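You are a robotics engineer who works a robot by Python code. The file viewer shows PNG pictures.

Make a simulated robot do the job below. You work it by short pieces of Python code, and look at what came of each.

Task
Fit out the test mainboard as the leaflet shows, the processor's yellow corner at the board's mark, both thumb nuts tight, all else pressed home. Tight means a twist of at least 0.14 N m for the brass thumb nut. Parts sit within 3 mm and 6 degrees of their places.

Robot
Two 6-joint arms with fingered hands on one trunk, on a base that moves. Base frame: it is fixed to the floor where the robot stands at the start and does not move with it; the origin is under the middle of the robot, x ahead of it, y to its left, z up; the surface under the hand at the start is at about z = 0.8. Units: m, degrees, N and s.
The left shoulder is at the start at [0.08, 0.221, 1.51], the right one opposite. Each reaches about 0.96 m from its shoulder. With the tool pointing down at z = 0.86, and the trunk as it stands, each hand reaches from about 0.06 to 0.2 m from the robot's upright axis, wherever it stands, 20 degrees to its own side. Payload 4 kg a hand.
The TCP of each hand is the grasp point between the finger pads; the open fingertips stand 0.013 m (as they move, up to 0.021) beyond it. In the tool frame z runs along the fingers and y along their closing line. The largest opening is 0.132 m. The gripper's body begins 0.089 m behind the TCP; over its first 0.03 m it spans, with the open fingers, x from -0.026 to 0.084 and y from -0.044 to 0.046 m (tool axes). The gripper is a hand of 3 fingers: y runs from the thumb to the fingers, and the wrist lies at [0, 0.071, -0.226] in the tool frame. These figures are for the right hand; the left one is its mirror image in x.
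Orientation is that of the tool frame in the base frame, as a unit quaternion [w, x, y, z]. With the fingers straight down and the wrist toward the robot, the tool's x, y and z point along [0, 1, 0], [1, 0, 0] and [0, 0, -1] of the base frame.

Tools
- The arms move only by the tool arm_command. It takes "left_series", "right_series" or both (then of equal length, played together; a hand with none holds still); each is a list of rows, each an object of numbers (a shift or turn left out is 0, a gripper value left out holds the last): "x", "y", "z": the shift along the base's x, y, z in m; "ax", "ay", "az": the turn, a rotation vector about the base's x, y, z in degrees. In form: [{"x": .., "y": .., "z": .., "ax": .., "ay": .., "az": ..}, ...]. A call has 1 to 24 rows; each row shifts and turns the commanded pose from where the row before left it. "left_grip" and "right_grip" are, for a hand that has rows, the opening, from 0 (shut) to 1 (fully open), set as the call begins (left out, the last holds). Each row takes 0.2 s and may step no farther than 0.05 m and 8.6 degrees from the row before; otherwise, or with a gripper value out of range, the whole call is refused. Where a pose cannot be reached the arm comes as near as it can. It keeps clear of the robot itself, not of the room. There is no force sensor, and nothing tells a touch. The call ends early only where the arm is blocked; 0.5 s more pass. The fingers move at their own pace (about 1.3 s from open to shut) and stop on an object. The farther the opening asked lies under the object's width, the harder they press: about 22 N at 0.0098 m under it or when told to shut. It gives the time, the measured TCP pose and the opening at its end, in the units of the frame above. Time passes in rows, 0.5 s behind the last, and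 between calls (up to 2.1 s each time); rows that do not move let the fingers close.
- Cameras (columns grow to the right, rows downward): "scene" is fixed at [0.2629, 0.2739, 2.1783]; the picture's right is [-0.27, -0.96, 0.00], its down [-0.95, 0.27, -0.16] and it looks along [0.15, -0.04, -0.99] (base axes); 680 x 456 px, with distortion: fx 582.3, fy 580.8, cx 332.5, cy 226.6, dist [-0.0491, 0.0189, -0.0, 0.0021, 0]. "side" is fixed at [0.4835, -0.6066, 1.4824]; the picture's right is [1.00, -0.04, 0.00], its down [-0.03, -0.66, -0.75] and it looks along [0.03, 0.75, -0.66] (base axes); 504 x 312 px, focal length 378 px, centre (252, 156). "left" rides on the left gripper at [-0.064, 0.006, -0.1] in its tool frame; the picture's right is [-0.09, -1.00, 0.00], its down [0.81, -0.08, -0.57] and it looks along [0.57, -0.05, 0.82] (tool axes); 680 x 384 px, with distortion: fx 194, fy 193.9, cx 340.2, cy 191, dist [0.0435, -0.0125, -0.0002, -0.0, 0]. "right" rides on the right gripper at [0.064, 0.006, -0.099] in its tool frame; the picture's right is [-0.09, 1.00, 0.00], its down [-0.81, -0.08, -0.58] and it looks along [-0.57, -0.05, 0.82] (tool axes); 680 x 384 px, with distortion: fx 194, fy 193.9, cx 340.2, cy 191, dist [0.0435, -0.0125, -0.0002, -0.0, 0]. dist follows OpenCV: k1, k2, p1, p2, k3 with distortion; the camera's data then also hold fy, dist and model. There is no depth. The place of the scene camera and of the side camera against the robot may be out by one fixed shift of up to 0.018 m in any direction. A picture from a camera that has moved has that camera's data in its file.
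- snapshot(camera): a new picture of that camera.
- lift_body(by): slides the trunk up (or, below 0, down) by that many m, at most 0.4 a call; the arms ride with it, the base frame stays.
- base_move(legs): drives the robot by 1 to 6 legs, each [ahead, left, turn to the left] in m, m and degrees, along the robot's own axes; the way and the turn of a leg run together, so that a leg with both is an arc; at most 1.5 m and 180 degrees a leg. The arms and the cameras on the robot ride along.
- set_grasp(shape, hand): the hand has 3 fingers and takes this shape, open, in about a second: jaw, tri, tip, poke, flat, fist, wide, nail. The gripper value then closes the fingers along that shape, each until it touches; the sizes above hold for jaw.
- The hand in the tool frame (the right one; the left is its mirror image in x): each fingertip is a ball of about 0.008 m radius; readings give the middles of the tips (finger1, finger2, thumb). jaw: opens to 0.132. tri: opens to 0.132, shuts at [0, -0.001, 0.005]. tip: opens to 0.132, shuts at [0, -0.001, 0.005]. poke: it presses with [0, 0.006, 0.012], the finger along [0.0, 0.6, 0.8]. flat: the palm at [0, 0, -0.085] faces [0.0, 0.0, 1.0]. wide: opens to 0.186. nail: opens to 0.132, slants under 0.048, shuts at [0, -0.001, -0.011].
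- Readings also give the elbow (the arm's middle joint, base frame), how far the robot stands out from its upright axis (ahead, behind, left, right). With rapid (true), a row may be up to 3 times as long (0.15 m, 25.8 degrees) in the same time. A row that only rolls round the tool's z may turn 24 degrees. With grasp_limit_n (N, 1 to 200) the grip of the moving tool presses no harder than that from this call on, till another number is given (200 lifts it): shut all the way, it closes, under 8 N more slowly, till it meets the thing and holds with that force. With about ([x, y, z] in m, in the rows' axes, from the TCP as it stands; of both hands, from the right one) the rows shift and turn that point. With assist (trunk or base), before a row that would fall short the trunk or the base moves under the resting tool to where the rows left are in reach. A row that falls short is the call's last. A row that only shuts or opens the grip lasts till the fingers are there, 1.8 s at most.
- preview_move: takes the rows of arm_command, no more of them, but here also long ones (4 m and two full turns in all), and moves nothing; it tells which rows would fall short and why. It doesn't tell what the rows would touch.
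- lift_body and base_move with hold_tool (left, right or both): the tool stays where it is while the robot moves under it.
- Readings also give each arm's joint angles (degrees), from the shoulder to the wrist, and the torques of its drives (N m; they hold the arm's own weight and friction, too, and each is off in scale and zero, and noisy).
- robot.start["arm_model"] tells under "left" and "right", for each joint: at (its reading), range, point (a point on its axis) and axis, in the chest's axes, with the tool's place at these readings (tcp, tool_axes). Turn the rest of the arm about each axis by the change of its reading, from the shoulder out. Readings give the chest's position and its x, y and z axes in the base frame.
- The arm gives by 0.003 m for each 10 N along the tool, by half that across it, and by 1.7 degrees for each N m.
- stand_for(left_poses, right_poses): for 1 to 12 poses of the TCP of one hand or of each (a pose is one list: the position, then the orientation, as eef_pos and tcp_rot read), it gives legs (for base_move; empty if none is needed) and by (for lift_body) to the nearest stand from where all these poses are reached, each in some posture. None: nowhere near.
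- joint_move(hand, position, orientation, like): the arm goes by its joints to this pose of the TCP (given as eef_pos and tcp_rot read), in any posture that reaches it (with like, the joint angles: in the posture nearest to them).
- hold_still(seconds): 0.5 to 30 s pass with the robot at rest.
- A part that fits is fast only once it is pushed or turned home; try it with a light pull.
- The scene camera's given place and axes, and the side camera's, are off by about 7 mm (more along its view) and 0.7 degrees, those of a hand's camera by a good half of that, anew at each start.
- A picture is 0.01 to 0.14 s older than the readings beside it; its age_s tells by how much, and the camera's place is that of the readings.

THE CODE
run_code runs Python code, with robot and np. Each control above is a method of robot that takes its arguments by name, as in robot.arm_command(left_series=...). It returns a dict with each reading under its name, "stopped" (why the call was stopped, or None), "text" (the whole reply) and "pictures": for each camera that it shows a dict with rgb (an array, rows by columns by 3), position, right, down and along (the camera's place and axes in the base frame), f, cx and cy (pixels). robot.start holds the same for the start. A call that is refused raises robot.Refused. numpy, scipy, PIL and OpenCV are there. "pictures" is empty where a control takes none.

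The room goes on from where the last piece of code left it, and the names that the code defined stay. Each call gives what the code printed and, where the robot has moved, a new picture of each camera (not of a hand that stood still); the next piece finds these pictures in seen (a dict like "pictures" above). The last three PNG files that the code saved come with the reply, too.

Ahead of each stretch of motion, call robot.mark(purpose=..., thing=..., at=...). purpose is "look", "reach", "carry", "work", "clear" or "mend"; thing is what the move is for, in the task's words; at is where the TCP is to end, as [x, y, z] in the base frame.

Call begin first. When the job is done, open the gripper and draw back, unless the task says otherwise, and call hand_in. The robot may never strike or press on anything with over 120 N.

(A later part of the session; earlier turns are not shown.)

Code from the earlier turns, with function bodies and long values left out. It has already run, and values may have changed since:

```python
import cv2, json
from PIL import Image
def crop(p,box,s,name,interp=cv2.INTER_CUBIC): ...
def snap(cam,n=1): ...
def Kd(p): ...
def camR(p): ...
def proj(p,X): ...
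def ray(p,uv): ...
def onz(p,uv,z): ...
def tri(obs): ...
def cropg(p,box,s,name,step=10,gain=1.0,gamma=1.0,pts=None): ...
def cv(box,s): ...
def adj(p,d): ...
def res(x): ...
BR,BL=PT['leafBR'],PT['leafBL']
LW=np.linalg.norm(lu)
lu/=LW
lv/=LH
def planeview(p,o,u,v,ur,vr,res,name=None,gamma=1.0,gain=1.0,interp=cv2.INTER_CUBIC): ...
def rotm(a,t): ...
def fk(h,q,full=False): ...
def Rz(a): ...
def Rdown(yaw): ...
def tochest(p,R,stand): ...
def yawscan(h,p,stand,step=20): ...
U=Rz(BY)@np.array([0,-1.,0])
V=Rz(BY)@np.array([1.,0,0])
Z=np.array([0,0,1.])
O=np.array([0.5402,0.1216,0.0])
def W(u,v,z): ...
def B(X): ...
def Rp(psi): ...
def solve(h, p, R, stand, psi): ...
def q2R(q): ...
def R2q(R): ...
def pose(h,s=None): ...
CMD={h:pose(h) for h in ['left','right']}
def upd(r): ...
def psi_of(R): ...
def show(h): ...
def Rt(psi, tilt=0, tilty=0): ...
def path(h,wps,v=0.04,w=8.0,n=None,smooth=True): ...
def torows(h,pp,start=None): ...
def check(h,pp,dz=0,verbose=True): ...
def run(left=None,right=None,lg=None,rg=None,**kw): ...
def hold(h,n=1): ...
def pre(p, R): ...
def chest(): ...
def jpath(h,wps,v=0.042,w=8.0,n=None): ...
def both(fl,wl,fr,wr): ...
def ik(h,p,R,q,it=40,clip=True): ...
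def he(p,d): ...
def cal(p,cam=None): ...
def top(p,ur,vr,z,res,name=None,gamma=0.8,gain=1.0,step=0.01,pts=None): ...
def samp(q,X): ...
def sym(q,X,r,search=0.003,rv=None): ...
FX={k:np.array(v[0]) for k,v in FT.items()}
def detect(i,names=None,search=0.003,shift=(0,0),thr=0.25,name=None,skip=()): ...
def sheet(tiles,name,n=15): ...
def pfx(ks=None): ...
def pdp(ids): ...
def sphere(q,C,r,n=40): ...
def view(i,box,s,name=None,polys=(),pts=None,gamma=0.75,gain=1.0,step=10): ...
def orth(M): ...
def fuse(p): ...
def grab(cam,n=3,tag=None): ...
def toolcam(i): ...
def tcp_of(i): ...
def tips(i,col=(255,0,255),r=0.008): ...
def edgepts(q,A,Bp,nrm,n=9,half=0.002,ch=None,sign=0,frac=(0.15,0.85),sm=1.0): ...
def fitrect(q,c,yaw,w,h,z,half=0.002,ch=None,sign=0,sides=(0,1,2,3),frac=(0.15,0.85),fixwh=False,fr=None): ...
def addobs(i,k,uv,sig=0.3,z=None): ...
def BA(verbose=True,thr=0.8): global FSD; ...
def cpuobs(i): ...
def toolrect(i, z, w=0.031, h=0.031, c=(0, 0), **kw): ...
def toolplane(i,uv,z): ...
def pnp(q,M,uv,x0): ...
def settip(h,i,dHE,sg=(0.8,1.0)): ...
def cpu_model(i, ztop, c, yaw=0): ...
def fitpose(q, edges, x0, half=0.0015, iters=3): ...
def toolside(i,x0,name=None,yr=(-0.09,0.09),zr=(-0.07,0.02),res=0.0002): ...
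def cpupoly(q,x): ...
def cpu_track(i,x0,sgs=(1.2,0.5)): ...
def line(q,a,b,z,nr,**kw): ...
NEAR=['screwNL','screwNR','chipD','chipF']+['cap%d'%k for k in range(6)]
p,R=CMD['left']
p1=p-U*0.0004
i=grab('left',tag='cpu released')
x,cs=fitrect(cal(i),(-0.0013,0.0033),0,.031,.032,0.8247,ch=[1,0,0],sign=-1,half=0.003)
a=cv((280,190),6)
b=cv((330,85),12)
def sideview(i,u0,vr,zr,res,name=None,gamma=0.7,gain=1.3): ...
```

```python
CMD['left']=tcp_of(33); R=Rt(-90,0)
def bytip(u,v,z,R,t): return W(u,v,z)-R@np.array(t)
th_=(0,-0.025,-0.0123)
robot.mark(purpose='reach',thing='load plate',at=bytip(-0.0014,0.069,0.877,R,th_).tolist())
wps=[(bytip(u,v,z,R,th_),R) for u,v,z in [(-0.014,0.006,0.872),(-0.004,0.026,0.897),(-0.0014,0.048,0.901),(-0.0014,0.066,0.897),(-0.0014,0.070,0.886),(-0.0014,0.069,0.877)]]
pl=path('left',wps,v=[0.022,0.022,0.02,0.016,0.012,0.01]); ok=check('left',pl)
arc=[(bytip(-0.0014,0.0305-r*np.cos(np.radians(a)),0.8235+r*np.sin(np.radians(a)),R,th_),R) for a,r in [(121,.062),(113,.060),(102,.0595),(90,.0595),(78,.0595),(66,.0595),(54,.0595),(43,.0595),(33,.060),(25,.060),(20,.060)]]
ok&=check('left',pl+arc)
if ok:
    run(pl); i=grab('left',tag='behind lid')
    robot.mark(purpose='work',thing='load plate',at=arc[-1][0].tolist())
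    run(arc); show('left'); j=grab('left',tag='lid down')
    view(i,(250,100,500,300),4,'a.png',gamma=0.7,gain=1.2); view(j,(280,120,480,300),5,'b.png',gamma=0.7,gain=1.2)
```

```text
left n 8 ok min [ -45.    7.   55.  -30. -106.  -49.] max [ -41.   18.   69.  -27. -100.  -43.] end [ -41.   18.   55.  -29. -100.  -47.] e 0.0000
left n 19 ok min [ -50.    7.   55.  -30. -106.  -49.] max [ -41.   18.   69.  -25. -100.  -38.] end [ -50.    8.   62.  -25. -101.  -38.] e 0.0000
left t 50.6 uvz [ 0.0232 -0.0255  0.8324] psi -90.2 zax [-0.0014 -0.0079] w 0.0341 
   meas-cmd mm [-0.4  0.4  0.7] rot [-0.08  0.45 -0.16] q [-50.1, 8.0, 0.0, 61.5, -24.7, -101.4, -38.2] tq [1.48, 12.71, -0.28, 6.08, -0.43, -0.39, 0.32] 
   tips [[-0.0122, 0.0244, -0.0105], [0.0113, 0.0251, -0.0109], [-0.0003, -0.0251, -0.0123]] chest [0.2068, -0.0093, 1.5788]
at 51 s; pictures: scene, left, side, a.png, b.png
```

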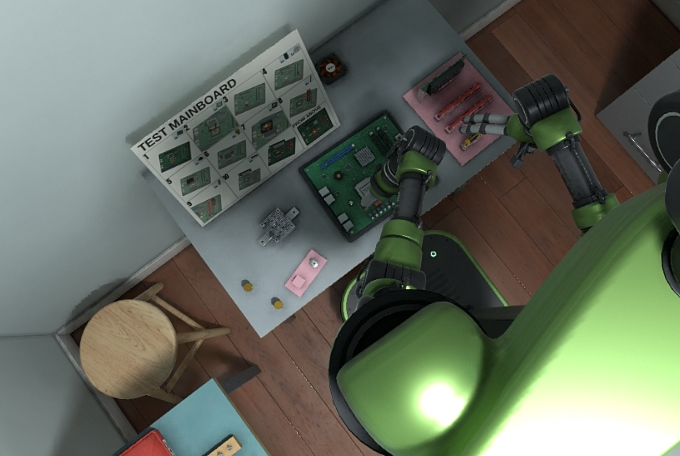

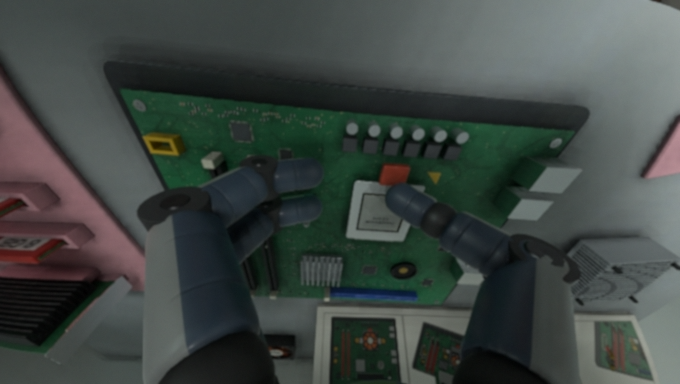

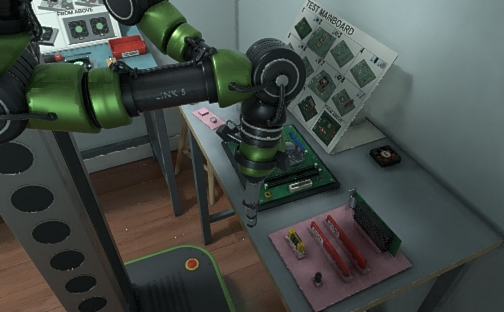

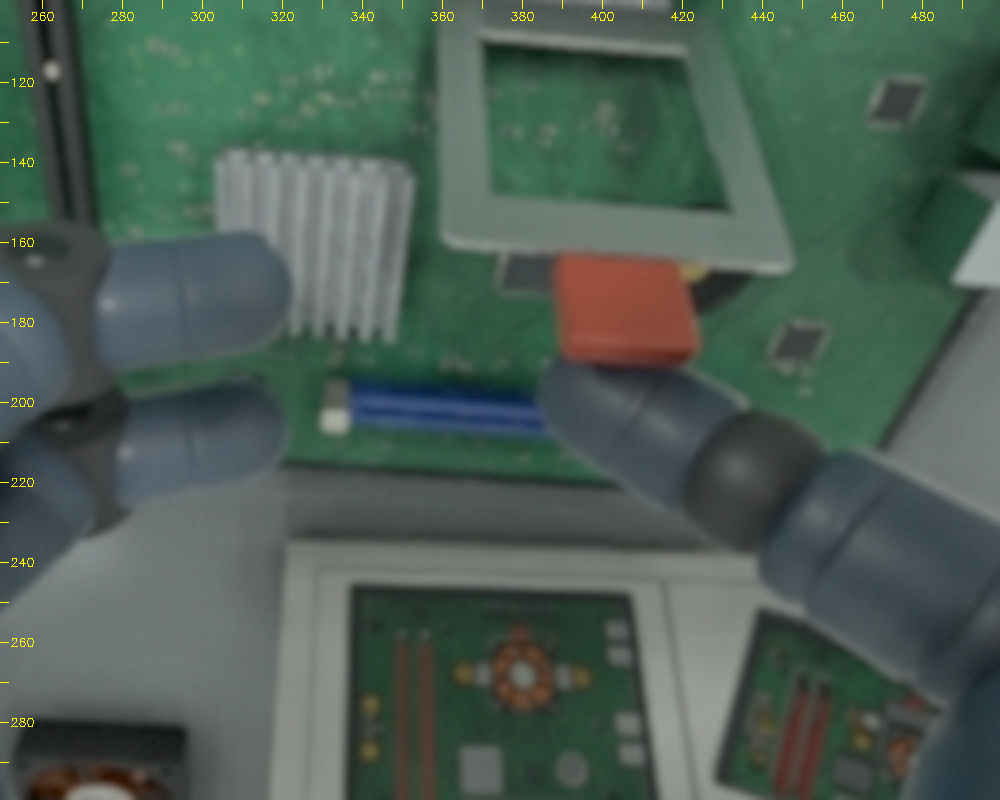

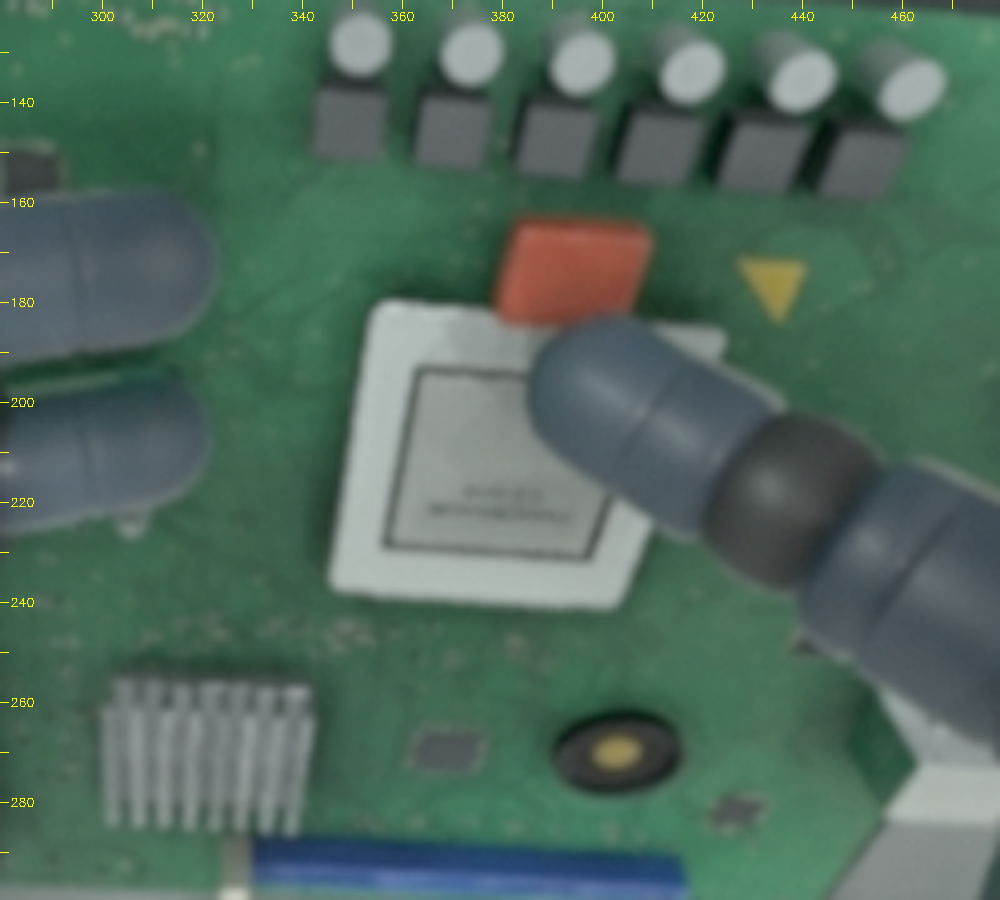

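```python
T=detect(34,['screwNL','screwNR','chipD','chipF','chipA','chipB','key1','key2']+['cap%d'%k for k in range(6)],search=0.002)
T+=detect(35,['screwNL','screwNR','chipF','chipA','chipC','bhold']+['cap%d'%k for k in range(6)],search=0.002); sheet(T,'a.png'); BA(); print(B(tcp_of(35)[0]))
q=cal(35)
for z in [0.824]:
    print('right edge',line(q,(.0217,-.018),(.0217,.026),z,U,ch=[1,0,0],sign=-1,half=0.002,frac=(0,1)))
    print('far edge',line(q,(-.02,.030),(.018,.030),z,V,ch=[1,0,0],sign=-1,half=0.003,frac=(0,1)))
    print('near edge',line(q,(.009,-.0215),(.02,-.0215),z,-V,ch=[1,0,0],sign=-1,half=0.003,frac=(0,1)))
top(35,(-0.045,0.035),(-0.045,0.04),0.824,0.00008,'b.png',gamma=0.7,gain=1.2,step=0.005);
```

```text
34 left chipA(-0.6,0.4|0.12) chipB(-0.2,-0.0|0.08) key1(0.0,0.2|0.04) key2(0.4,0.3|0.02)
35 left screwNL(-1.2,0.2|0.03) screwNR(0.2,0.3|0.02) chipF(-0.1,0.4|0.13) chipA(-1.0,1.0|0.09) chipC(-0.6,0.3|0.17) bhold(-0.9,0.7|0.00) cap0(-0.9,0.3|0.02) cap1(-0.9,0.3|0.02) cap2(-0.7,0.3|0.01) cap3(-0.7,0.3|0.02) cap4(-0.6,0.3|0.02) cap5(-0.5,0.3|0.02)
cost 105.3 nobs 446 tip [ 0.7 -0.3 -0.2 -0.4  0.3 -0.3]
left HE mm [-6.74 -0.69  3.07] deg [-0.28 -0.1  -0.02] sd [0.27 0.33 0.43] [0.1  0.08 0.07]
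right HE mm [-1.59 -1.12  3.07] deg [ 0.16 -0.19  0.33] sd [1.01 1.28 0.88] [0.22 0.15 0.14]
big: []
[ 0.0238 -0.0256  0.8317]
right edge (np.float64(21.78), np.float64(-0.14), np.float64(0.03))
far edge (np.float64(30.73), np.float64(-0.06), np.float64(0.22))
near edge (np.float64(-23.56), np.float64(-0.23), np.float64(0.07))
at 51 s; pictures: a.png, b.png
```

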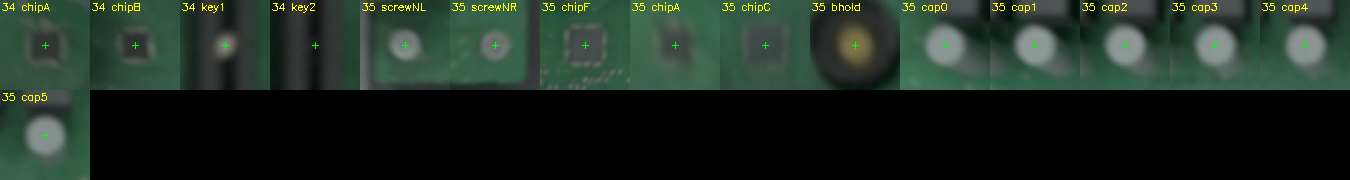

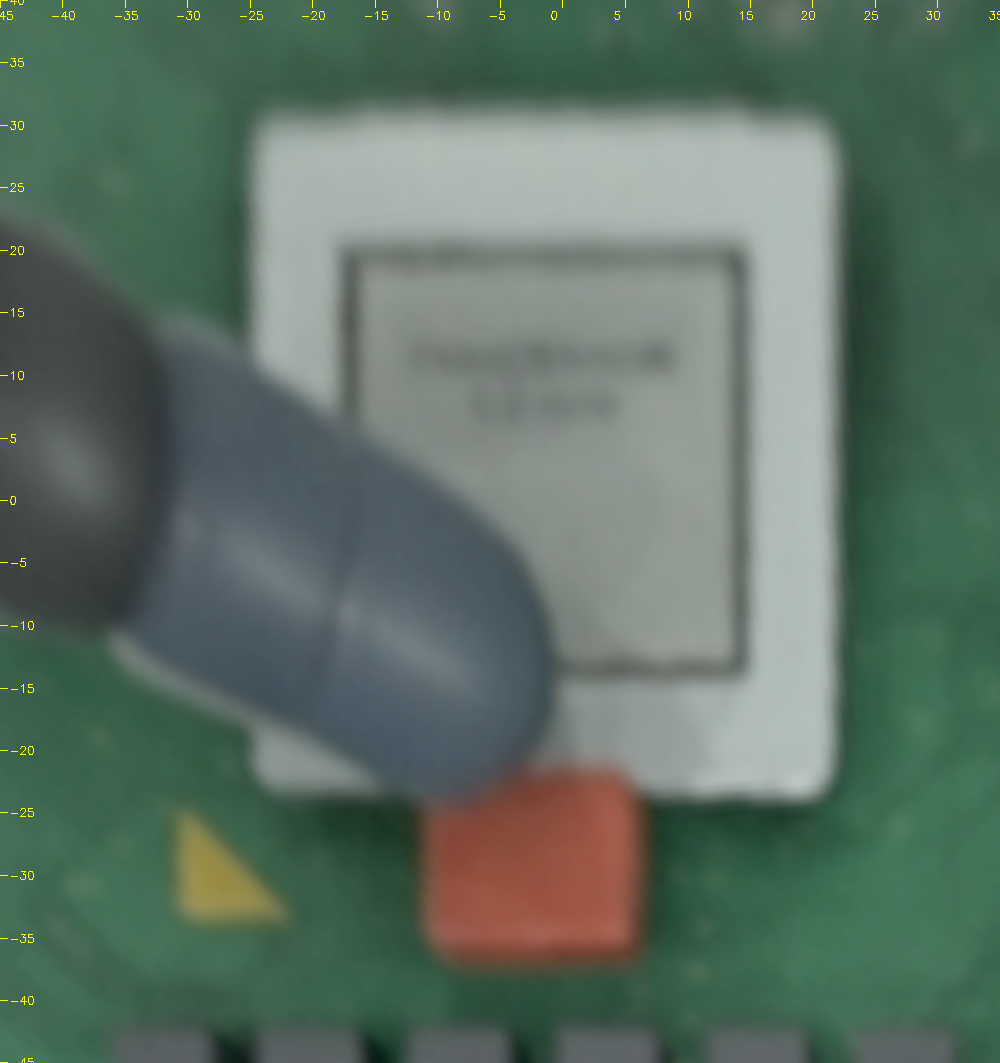

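```python
CMD['left']=tcp_of(35); R=Rt(-90,0)
robot.mark(purpose='work',thing='load plate',at=bytip(-0.002,-0.0285,0.835,R,th_).tolist())
run([(bytip(-0.002,-0.0285,z,R,th_),R) for z in [0.839,0.835,0.831,0.829]]); show('left')
i=grab('left',tag='lid press'); T=detect(i,['screwNL','screwNR','chipF','chipA','chipC','bhold']+['cap%d'%k for k in range(6)],search=0.002); BA(False); print(B(tcp_of(i)[0]),B(CMD['left'][0]))
top(i,(-0.045,0.035),(-0.045,0.04),0.824,0.00008,'b.png',gamma=0.7,gain=1.2,step=0.005);
```

```text
left t 51.7 uvz [ 0.0219 -0.0292  0.8231] psi -90.2 zax [-0.0174  0.005 ] w 0.0359 
   meas-cmd mm [-1.1 -0.7  6.4] rot [ 1.04  0.06 -0.16] q [-50.9, 8.7, 0.0, 58.8, -25.2, -100.2, -36.4] tq [0.14, 8.9, -0.49, 3.26, 1.3, 1.7, 0.27] 
   tips [[-0.0122, 0.0244, -0.0105], [0.0113, 0.0251, -0.0109], [0.0006, -0.0259, -0.0145]] chest [0.2054, -0.0081, 1.5782]
36 left screwNL(0.1,-0.7|0.02) screwNR(-0.9,-0.7|0.03) chipF(-0.7,-0.7|0.16) chipA(0.4,-2.0|0.07) chipC(-0.3,-0.9|0.21) bhold(-0.1,-1.7|0.01) cap0(-0.1,-0.8|0.03) cap1(-0.2,-0.8|0.02) cap2(-0.3,-0.8|0.02) cap3(-0.4,-0.8|0.03) cap4(-0.4,-0.8|0.02) cap5(-0.4,-0.8|0.01)
[ 0.0223 -0.0284  0.8236] [ 0.023  -0.0285  0.8167]
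at 52 s; pictures: scene, left, side, b.png
```

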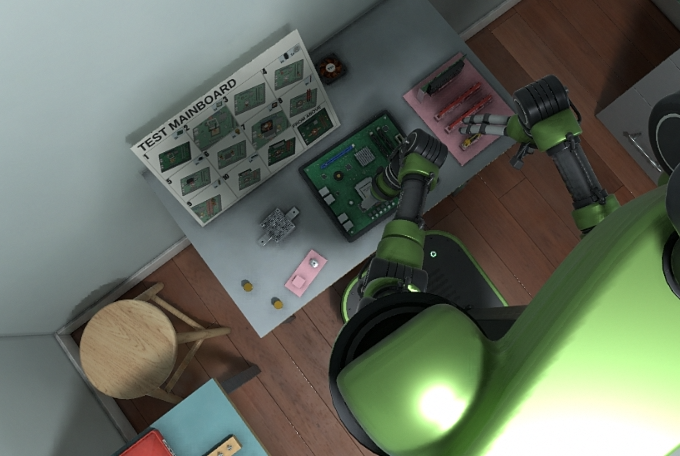

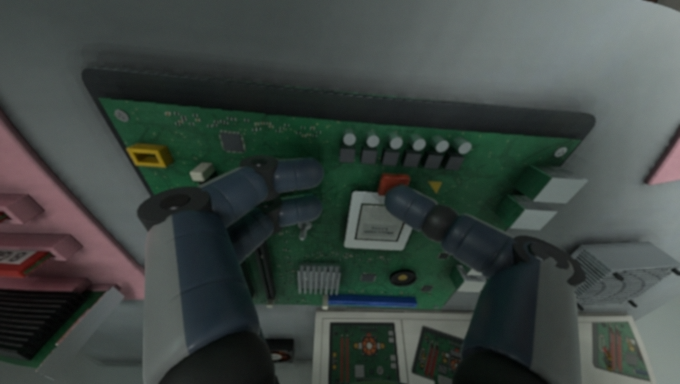

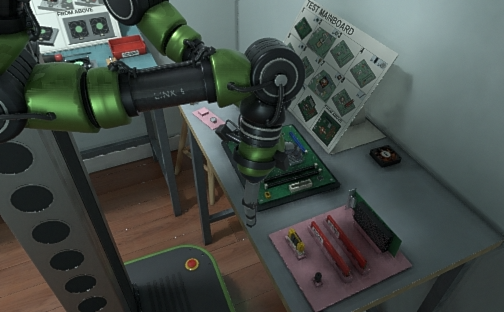

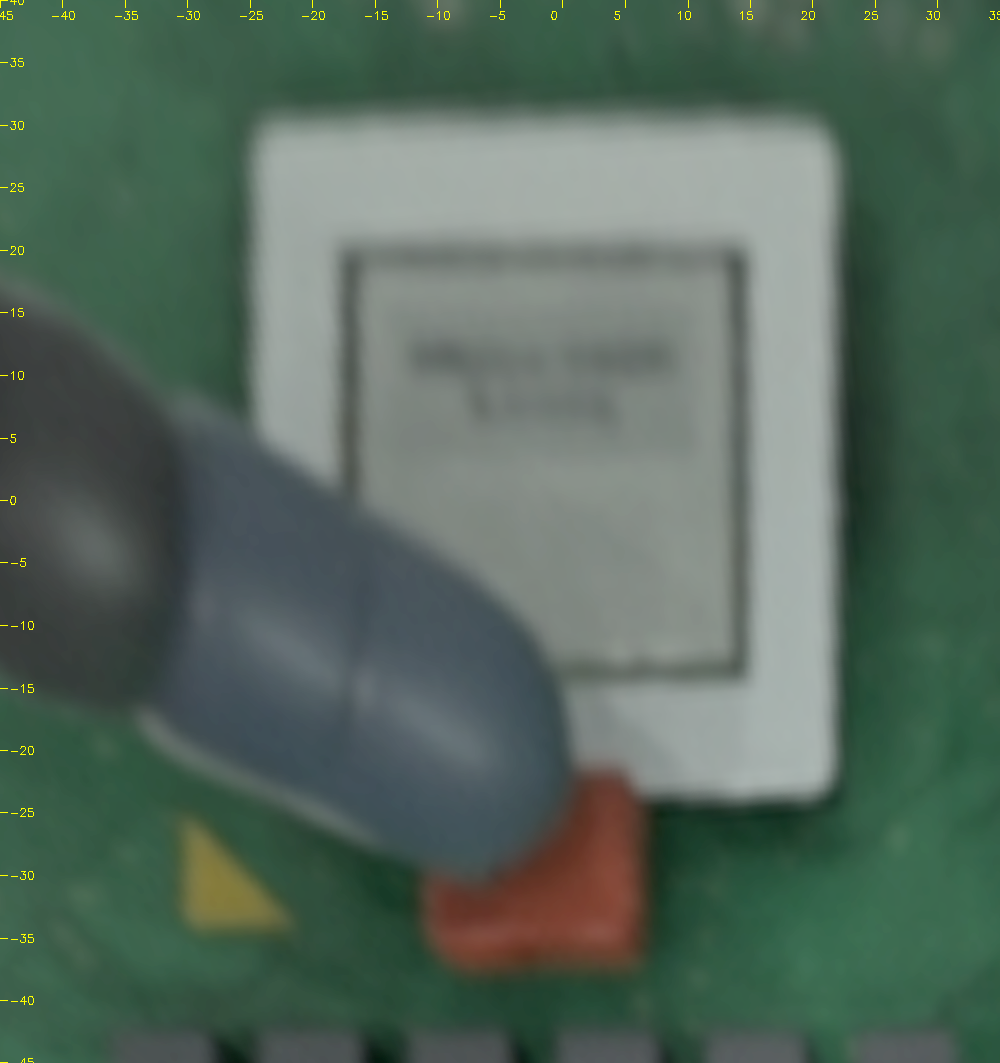

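```python
pfx(['bhold','bat'])
ims=[top(i,(-0.0585,-0.0185),(0.056,0.096),0.8185,0.0001,None,gamma=0.7,gain=2.2,step=0.005) for i in [0,2,35,36,4,12]]
Image.fromarray(np.vstack([np.hstack([m[:399,:399] for m in ims[:3]]),np.hstack([m[:399,:399] for m in ims[3:]])])).save('a.png')
ims=[top(i,(-0.228,-0.188),(-0.083,-0.043),0.816,0.0001,None,gamma=0.8,gain=1.2,step=0.005) for i in [6,13,14,25,4,2]]
Image.fromarray(np.vstack([np.hstack([m[:399,:399] for m in ims[:3]]),np.hstack([m[:399,:399] for m in ims[3:]])])).save('b.png')
```

```text
bhold [-38.7  76.4 818.4] [0.3 0.3 0.6] | bat [-208.1  -62.9  816.9] [0.3 0.2 0.7] |
at 52 s; pictures: a.png, b.png
```

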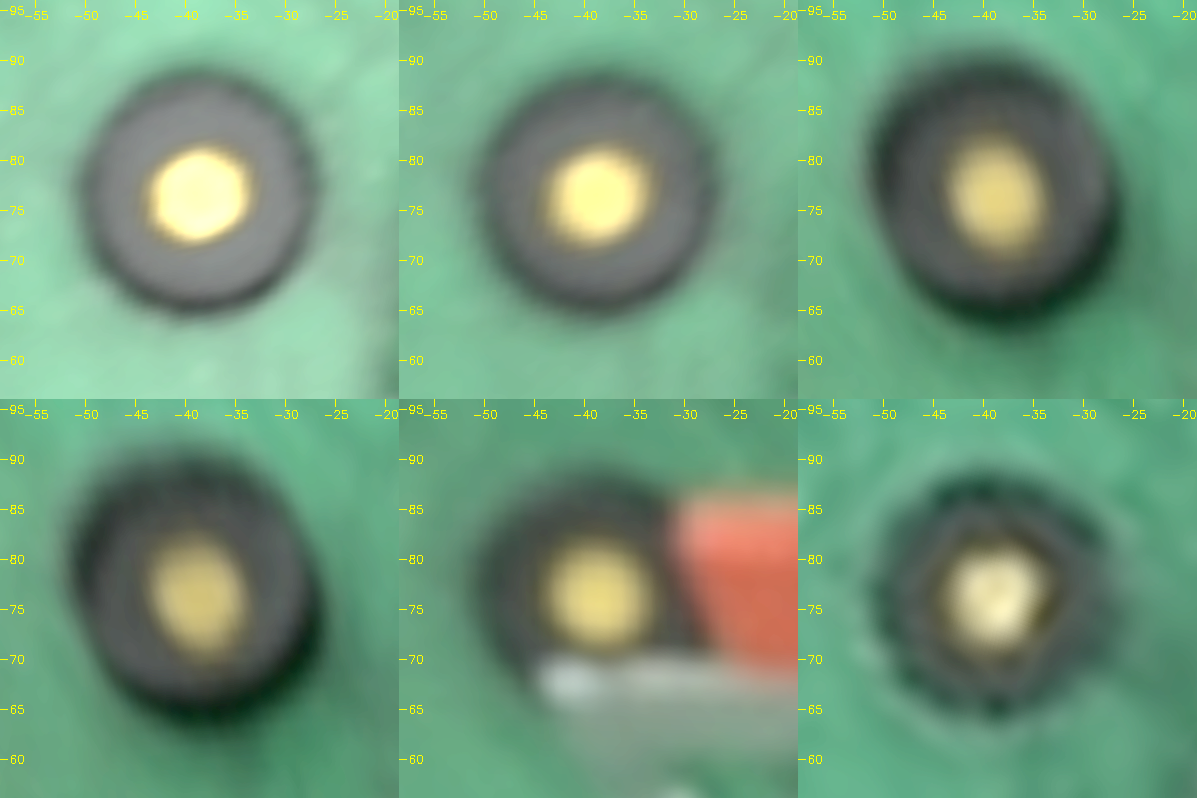

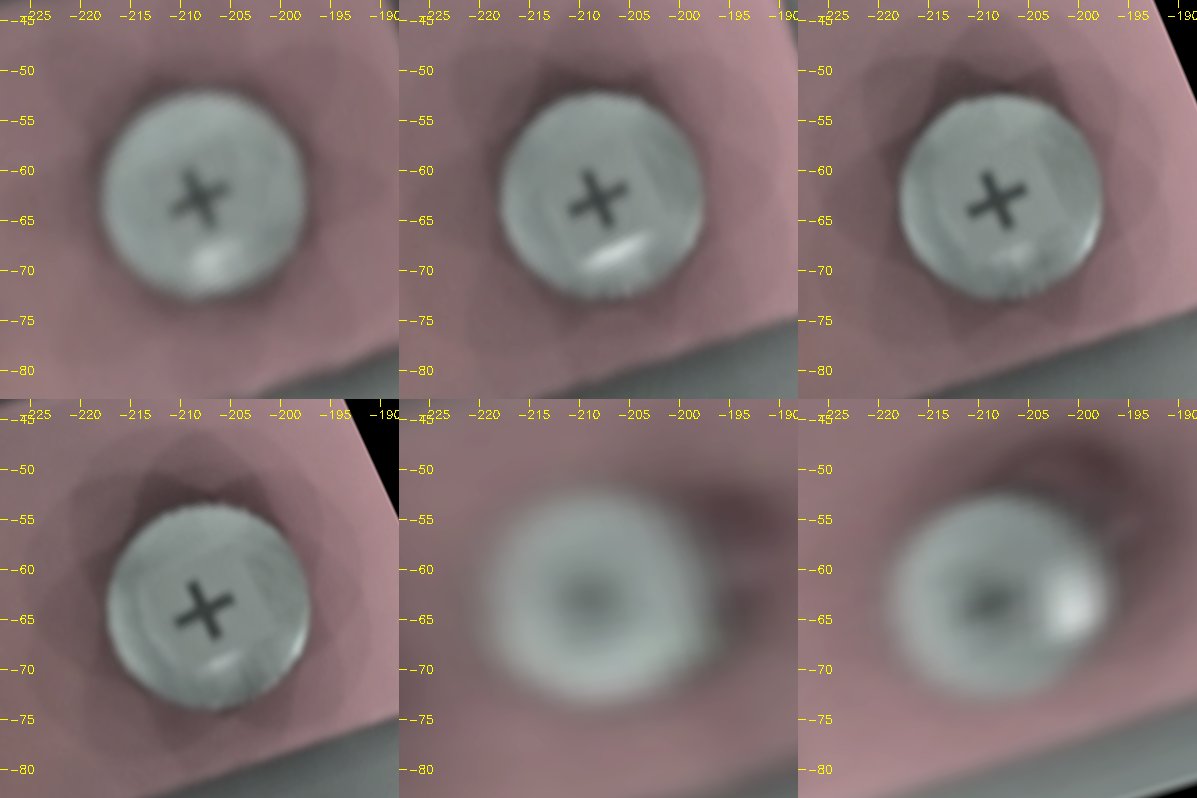

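```python
pfx(['cpu','bat'])
bx=FX['bat']
robot.mark(purpose='reach',thing='battery',at=W(bx[0],bx[1],0.814).tolist())
p,R=CMD['left']
wps=[(p+Z*0.024,R),(W(-0.02,-0.035,0.858),Rt(-88,0)),(W(-0.12,-0.05,0.862),Rt(-80,0)),(W(-0.195,-0.062,0.846),Rt(-73,0)),(W(bx[0],bx[1],0.829),Rt(-72,0))]
pl=path('left',wps,v=[0.02,0.035,0.045,0.04,0.015]); ok=check('left',pl)
if ok:
    run(pl[:2]); run(pl[2:],lg=0.10); show('left')
    i=grab('left',tag='bat hover'); T=detect(i,['bat','hsL','hsR'],search=0.003); sheet(T,'b.png'); BA(); print(B(tcp_of(i)[0])); pfx(['bat'])
    view(i,(270,110,440,240),7,'a.png',tips(i),gamma=0.6);
```

```text
cpu [-264.2  -74.5  817.2] [0.4 0.3 0.8] | bat [-208.1  -62.9  816.9] [0.3 0.2 0.7] | 
left n 10 ok min [ -50.  -15.   60.  -32. -106.  -51.] max [-16.   8.  88. -24. -95. -37.] end [-16. -15.  85. -32. -95. -51.] e 0.0000
left t 54.8 uvz [-0.2096 -0.0649  0.8284] psi -71.9 zax [-0.002  0.002] w 0.0133 
   meas-cmd mm [-1.5 -2.  -0.6] rot [ 0.15 -0.07  0.06] q [-16.1, -15.5, 0.0, 85.5, -32.3, -94.2, -51.1] tq [1.69, 3.63, -0.87, 6.66, -0.58, -0.31, 0.25] 
   tips [[-0.0116, 0.0146, -0.0111], [0.0113, 0.0154, -0.0108], [-0.0006, -0.0155, -0.0123]] chest [0.2065, -0.0079, 1.5785]
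37 left bat(1.8,0.1|0.08) hsL(-0.8,0.3|0.01) hsR(-0.6,-0.8|0.00)
cost 149.3 nobs 476 tip [ 0.6 -0.4 -0.5 -0.4  0.  -0.4]
left HE mm [-6.46 -0.61  2.95] deg [-0.26 -0.17 -0.05] sd [0.26 0.3  0.42] [0.09 0.07 0.07]
right HE mm [-1.64 -1.12  2.9 ] deg [ 0.16 -0.19  0.32] sd [1.01 1.27 0.87] [0.22 0.15 0.14]
big: [(37, 'bat', [1.6, 0.2])]
[-0.2101 -0.0647  0.8285]
bat [-207.8  -63.   816.7] [0.3 0.2 0.6] |
at 55 s; pictures: scene, left, side, b.png, a.png
```

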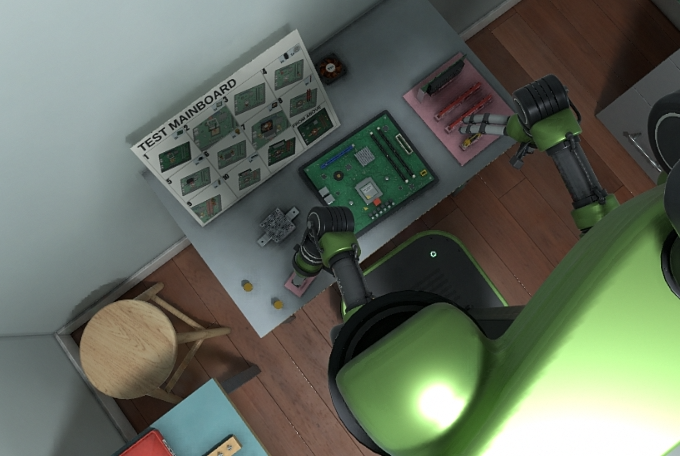

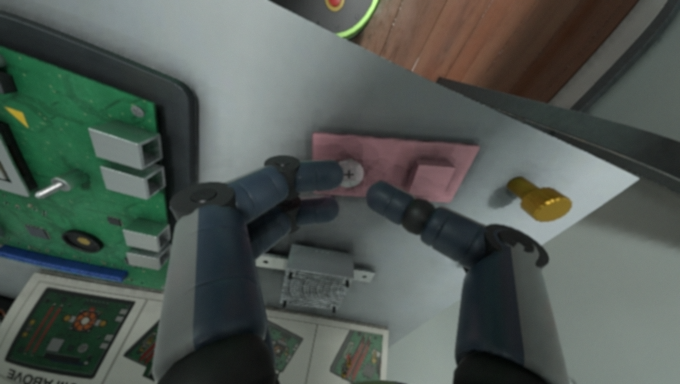

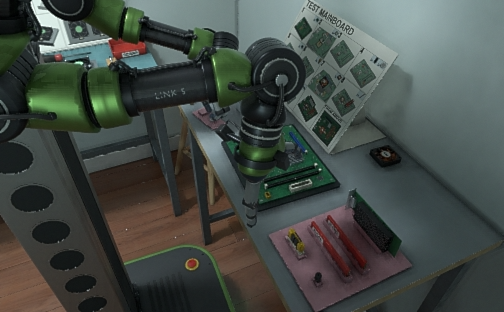

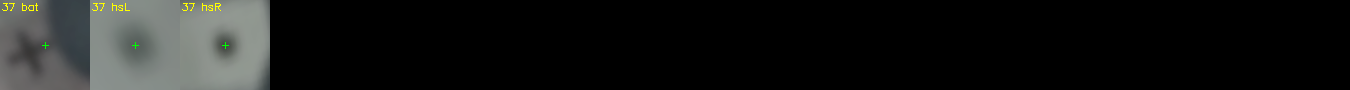

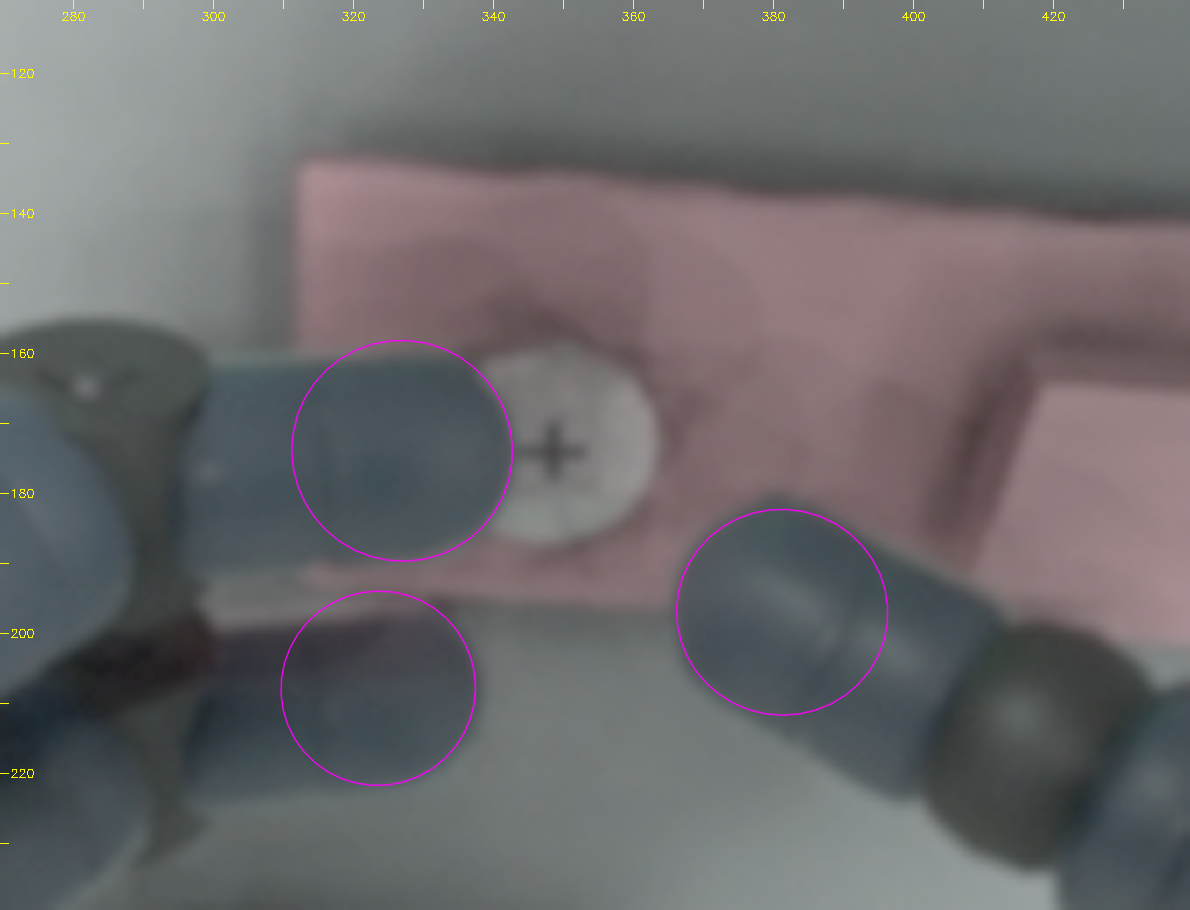

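```python
addobs(37,'bat',cv((270,110),7)(553,451),0.25)
T=detect(37,['screwNL','bhold','chipA','chipC','cap0'],search=0.003); sheet(T,'b.png'); BA(); print(B(tcp_of(37)[0])); pfx(['bat','cpu','bhold','screwFL']); pdp([25,37])
ims=[top(37,(-0.29,-0.19),(-0.10,-0.045),z,0.0001,None,gamma=0.8,gain=1.2,step=0.005) for z in [0.8135]]
Image.fromarray(np.vstack(ims)).save('a.png')
for z in [0.812,0.8135,0.815]:
    x,cs=fitrect(cal(37),(-0.2645,-0.0745),18,.024,.024,z,ch=[1,0,0],sign=-1,half=0.004); print(z,x)
```

```text
37 left screwNL(-1.5,-0.6|0.08) bhold(-1.3,-1.6|0.01) chipA!(-0.4,1.4|0.32) chipC!(2.4,-1.8|0.27)
cost 118.3 nobs 480 tip [ 0.9 -0.5  0.  -0.5  0.4 -0.5]
left HE mm [-6.68 -0.49  3.08] deg [-0.24 -0.16 -0.02] sd [0.24 0.3  0.41] [0.09 0.07 0.07]
right HE mm [-1.63 -1.01  2.95] deg [ 0.16 -0.19  0.34] sd [1.01 1.27 0.87] [0.22 0.15 0.14]
big: []
[-0.2092 -0.0647  0.8287]
bat [-208.2  -63.   816.2] [0.2 0.2 0.6] | cpu [-264.4  -74.6  817. ] [0.4 0.3 0.8] | bhold [-38.6  76.5 818.3] [0.3 0.3 0.5] | screwFL [-91.5 131.7 817.9] [0.4 0.3 0.5] | 
37 bat hover dp uvz [0.24 0.02 0.34] deg [-0.09 -0.04 -0.05]
0.812 [-263.8168  -76.1745   17.9791   24.3547   27.5522    0.9076]
0.8135 [-262.6947  -76.7548   17.9823   24.0308   27.2002    0.9233]
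0.815 [-261.5784  -77.3361   17.9977   23.7095   26.8455    0.9411]
at 55 s; pictures: b.png, a.png
```

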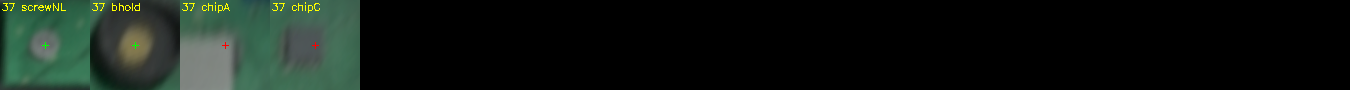

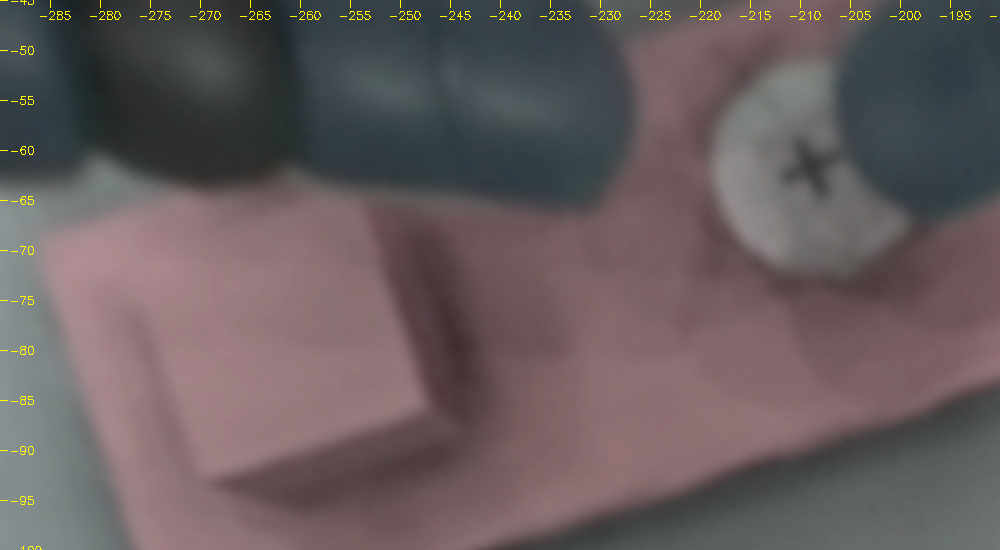

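```python
CMD['left']=tcp_of(37)
run(path('left',[(W(-0.2080,-0.0630,0.822),Rt(-72,0)),(W(-0.2080,-0.0630,0.8135),Rt(-72,0))],v=0.007))
i=grab('left',tag='bat at'); view(i,(300,140,420,235),8,'a.png',tips(i),gamma=0.6)
T=detect(i,['hsL','hsR','screwNL','bhold'],search=0.002); BA(False); print(B(tcp_of(i)[0])); show('left')
```

```text
38 left hsL(0.7,0.9|0.01) hsR(0.6,0.2|0.13) screwNL(1.1,0.6|0.09) bhold(1.0,0.8|0.01)
[-0.208  -0.0625  0.8131]
left t 56.1 uvz [-0.2073 -0.0621  0.8124] psi -71.9 zax [-0.004  -0.0039] w 0.0133 
   meas-cmd mm [ 0.7  0.9 -1.1] rot [0.14 0.29 0.06] q [-16.4, -13.7, 0.0, 81.0, -32.3, -92.5, -49.7] tq [2.16, 5.27, -0.8, 6.66, -0.54, -0.39, 0.29] 
   tips [[-0.0116, 0.0146, -0.0111], [0.0113, 0.0154, -0.0108], [-0.0006, -0.0155, -0.0123]] chest [0.2064, -0.0079, 1.5785]
at 56 s; pictures: scene, left, side, a.png
```

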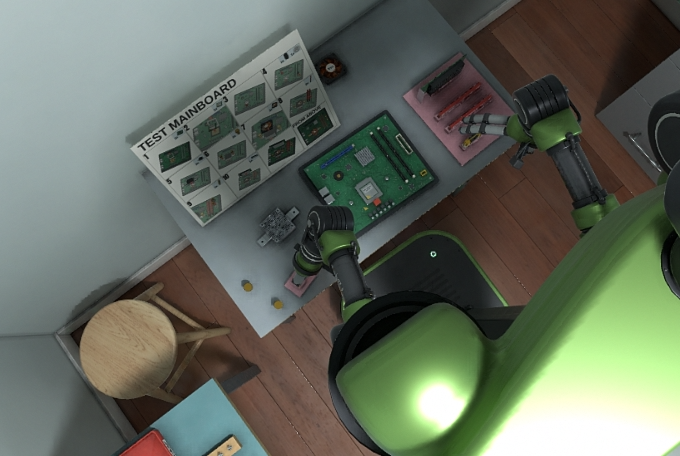

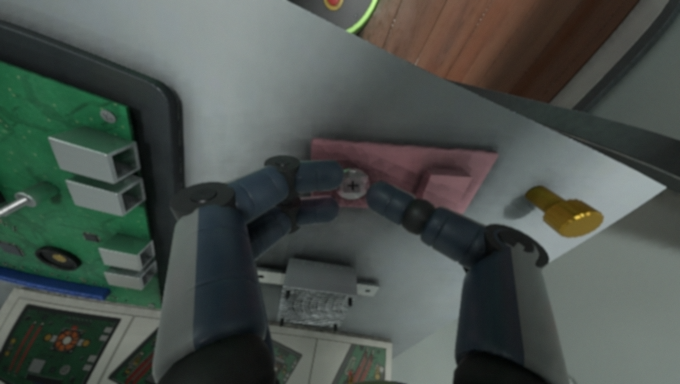

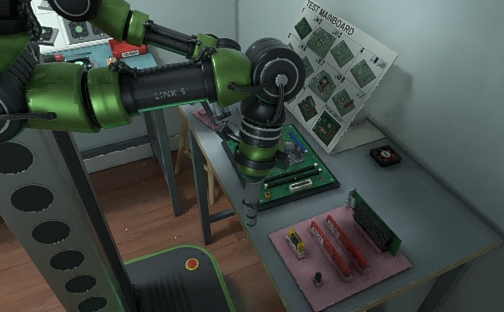

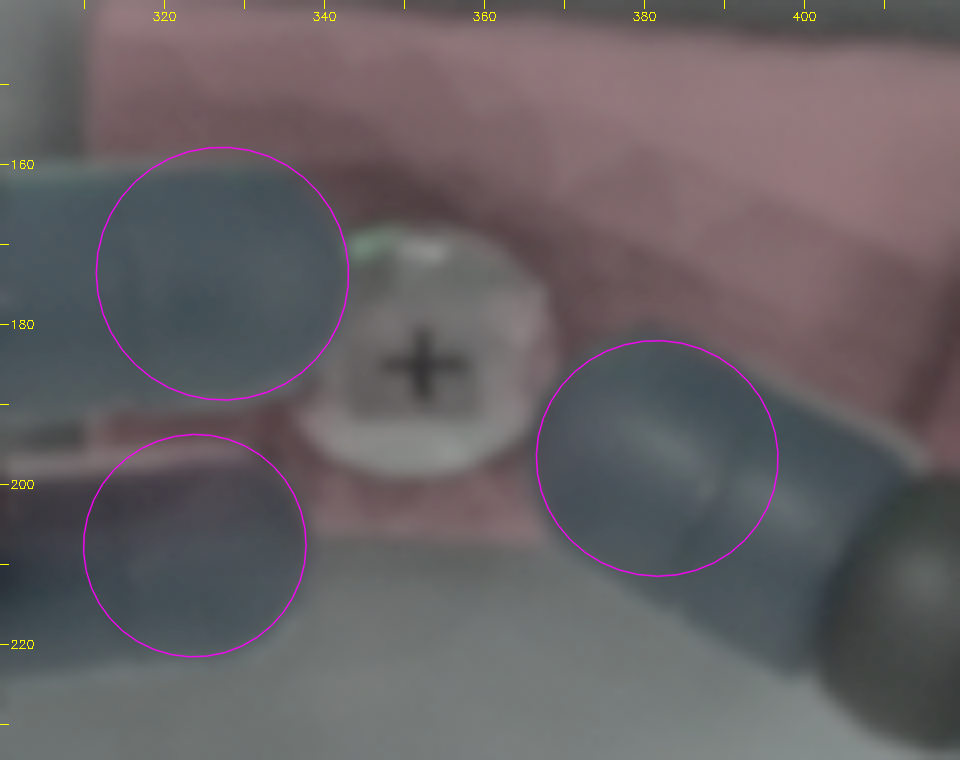

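```python
run(hold('left',1),lg=0.0,grasp_limit_n=2.5); show('left')
i=grab('left',tag='bat shut'); view(i,(300,140,420,235),8,'a.png',tips(i),gamma=0.6);
```

```text
left t 56.9 uvz [-0.2073 -0.0621  0.8124] psi -71.9 zax [-0.004  -0.0039] w 0.0042 
   meas-cmd mm [ 0.7  0.9 -1.1] rot [0.14 0.29 0.06] q [-16.4, -13.7, 0.0, 81.0, -32.3, -92.5, -49.7] tq [1.99, 4.51, -0.55, 6.62, -0.62, -0.47, 0.23] 
   tips [[-0.0114, 0.0113, -0.0112], [0.0127, 0.0111, -0.0108], [0.0005, -0.0117, -0.0106]] chest [0.2065, -0.0079, 1.5785]
at 57 s; pictures: scene, left, side, a.png
```

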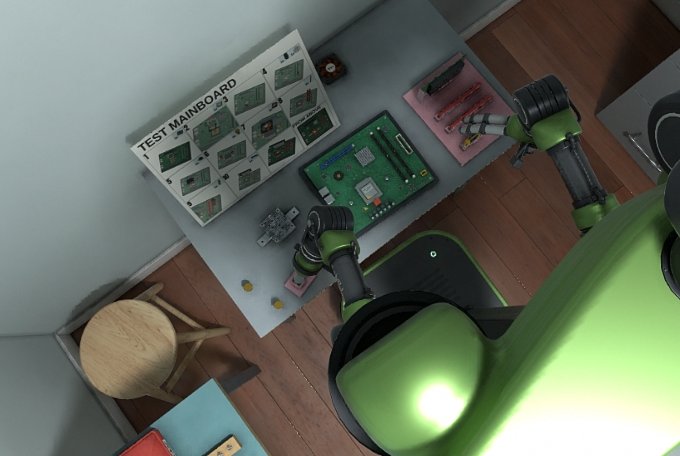

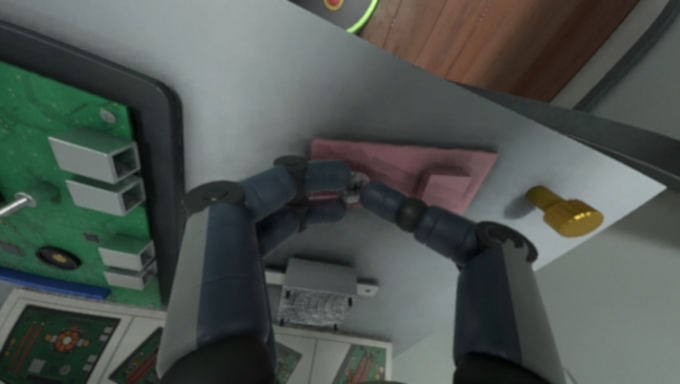

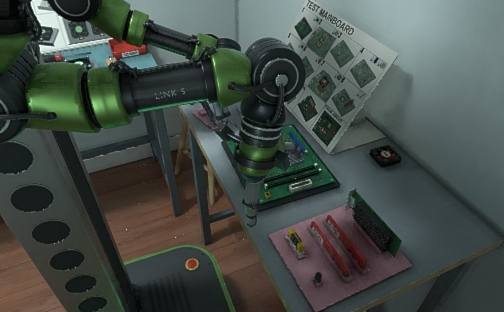

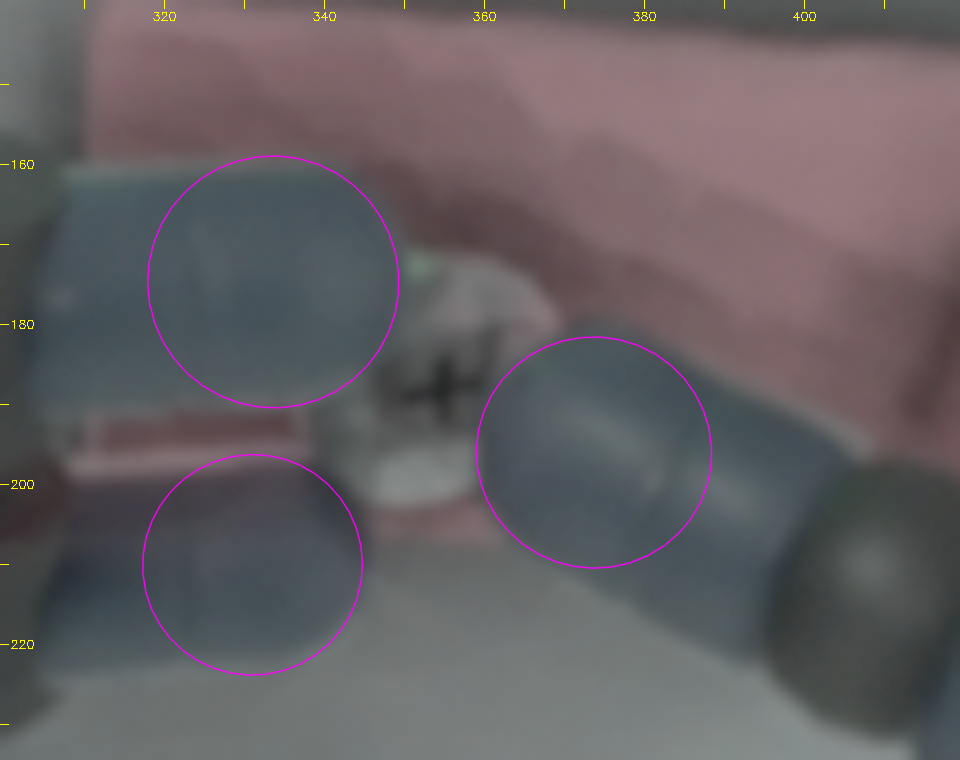

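```python
robot.mark(purpose='carry',thing='battery',at=W(-0.0386,0.0765,0.82).tolist())
p,R=CMD['left']
run([(p+Z*0.002,R),(p+Z*0.004,R),(p+Z*0.004,R),(p+Z*0.004,R)]); show('left')
i=grab('left',n=5,tag='bat lift'); 
a=view(39,(325,155,385,215),11,None,gamma=0.7,gain=1.5); b=view(i,(325,155,385,215),11,None,gamma=0.7,gain=1.5)
Image.fromarray(np.hstack([a,b])).save('a.png')
```

```text
left t 57.8 uvz [-0.2064 -0.0619  0.817 ] psi -71.9 zax [-0.006  -0.0019] w 0.0041 
   meas-cmd mm [ 1.6  1.1 -0.5] rot [0.29 0.22 0.06] q [-16.6, -14.0, 0.0, 82.1, -32.3, -93.3, -49.9] tq [1.91, 4.23, -0.59, 6.75, -0.49, -0.47, 0.22] 
   tips [[-0.012, 0.0115, -0.0093], [0.0127, 0.0111, -0.0108], [0.0005, -0.0117, -0.0106]] chest [0.2064, -0.0079, 1.5785]
at 58 s; pictures: scene, left, side, a.png
```

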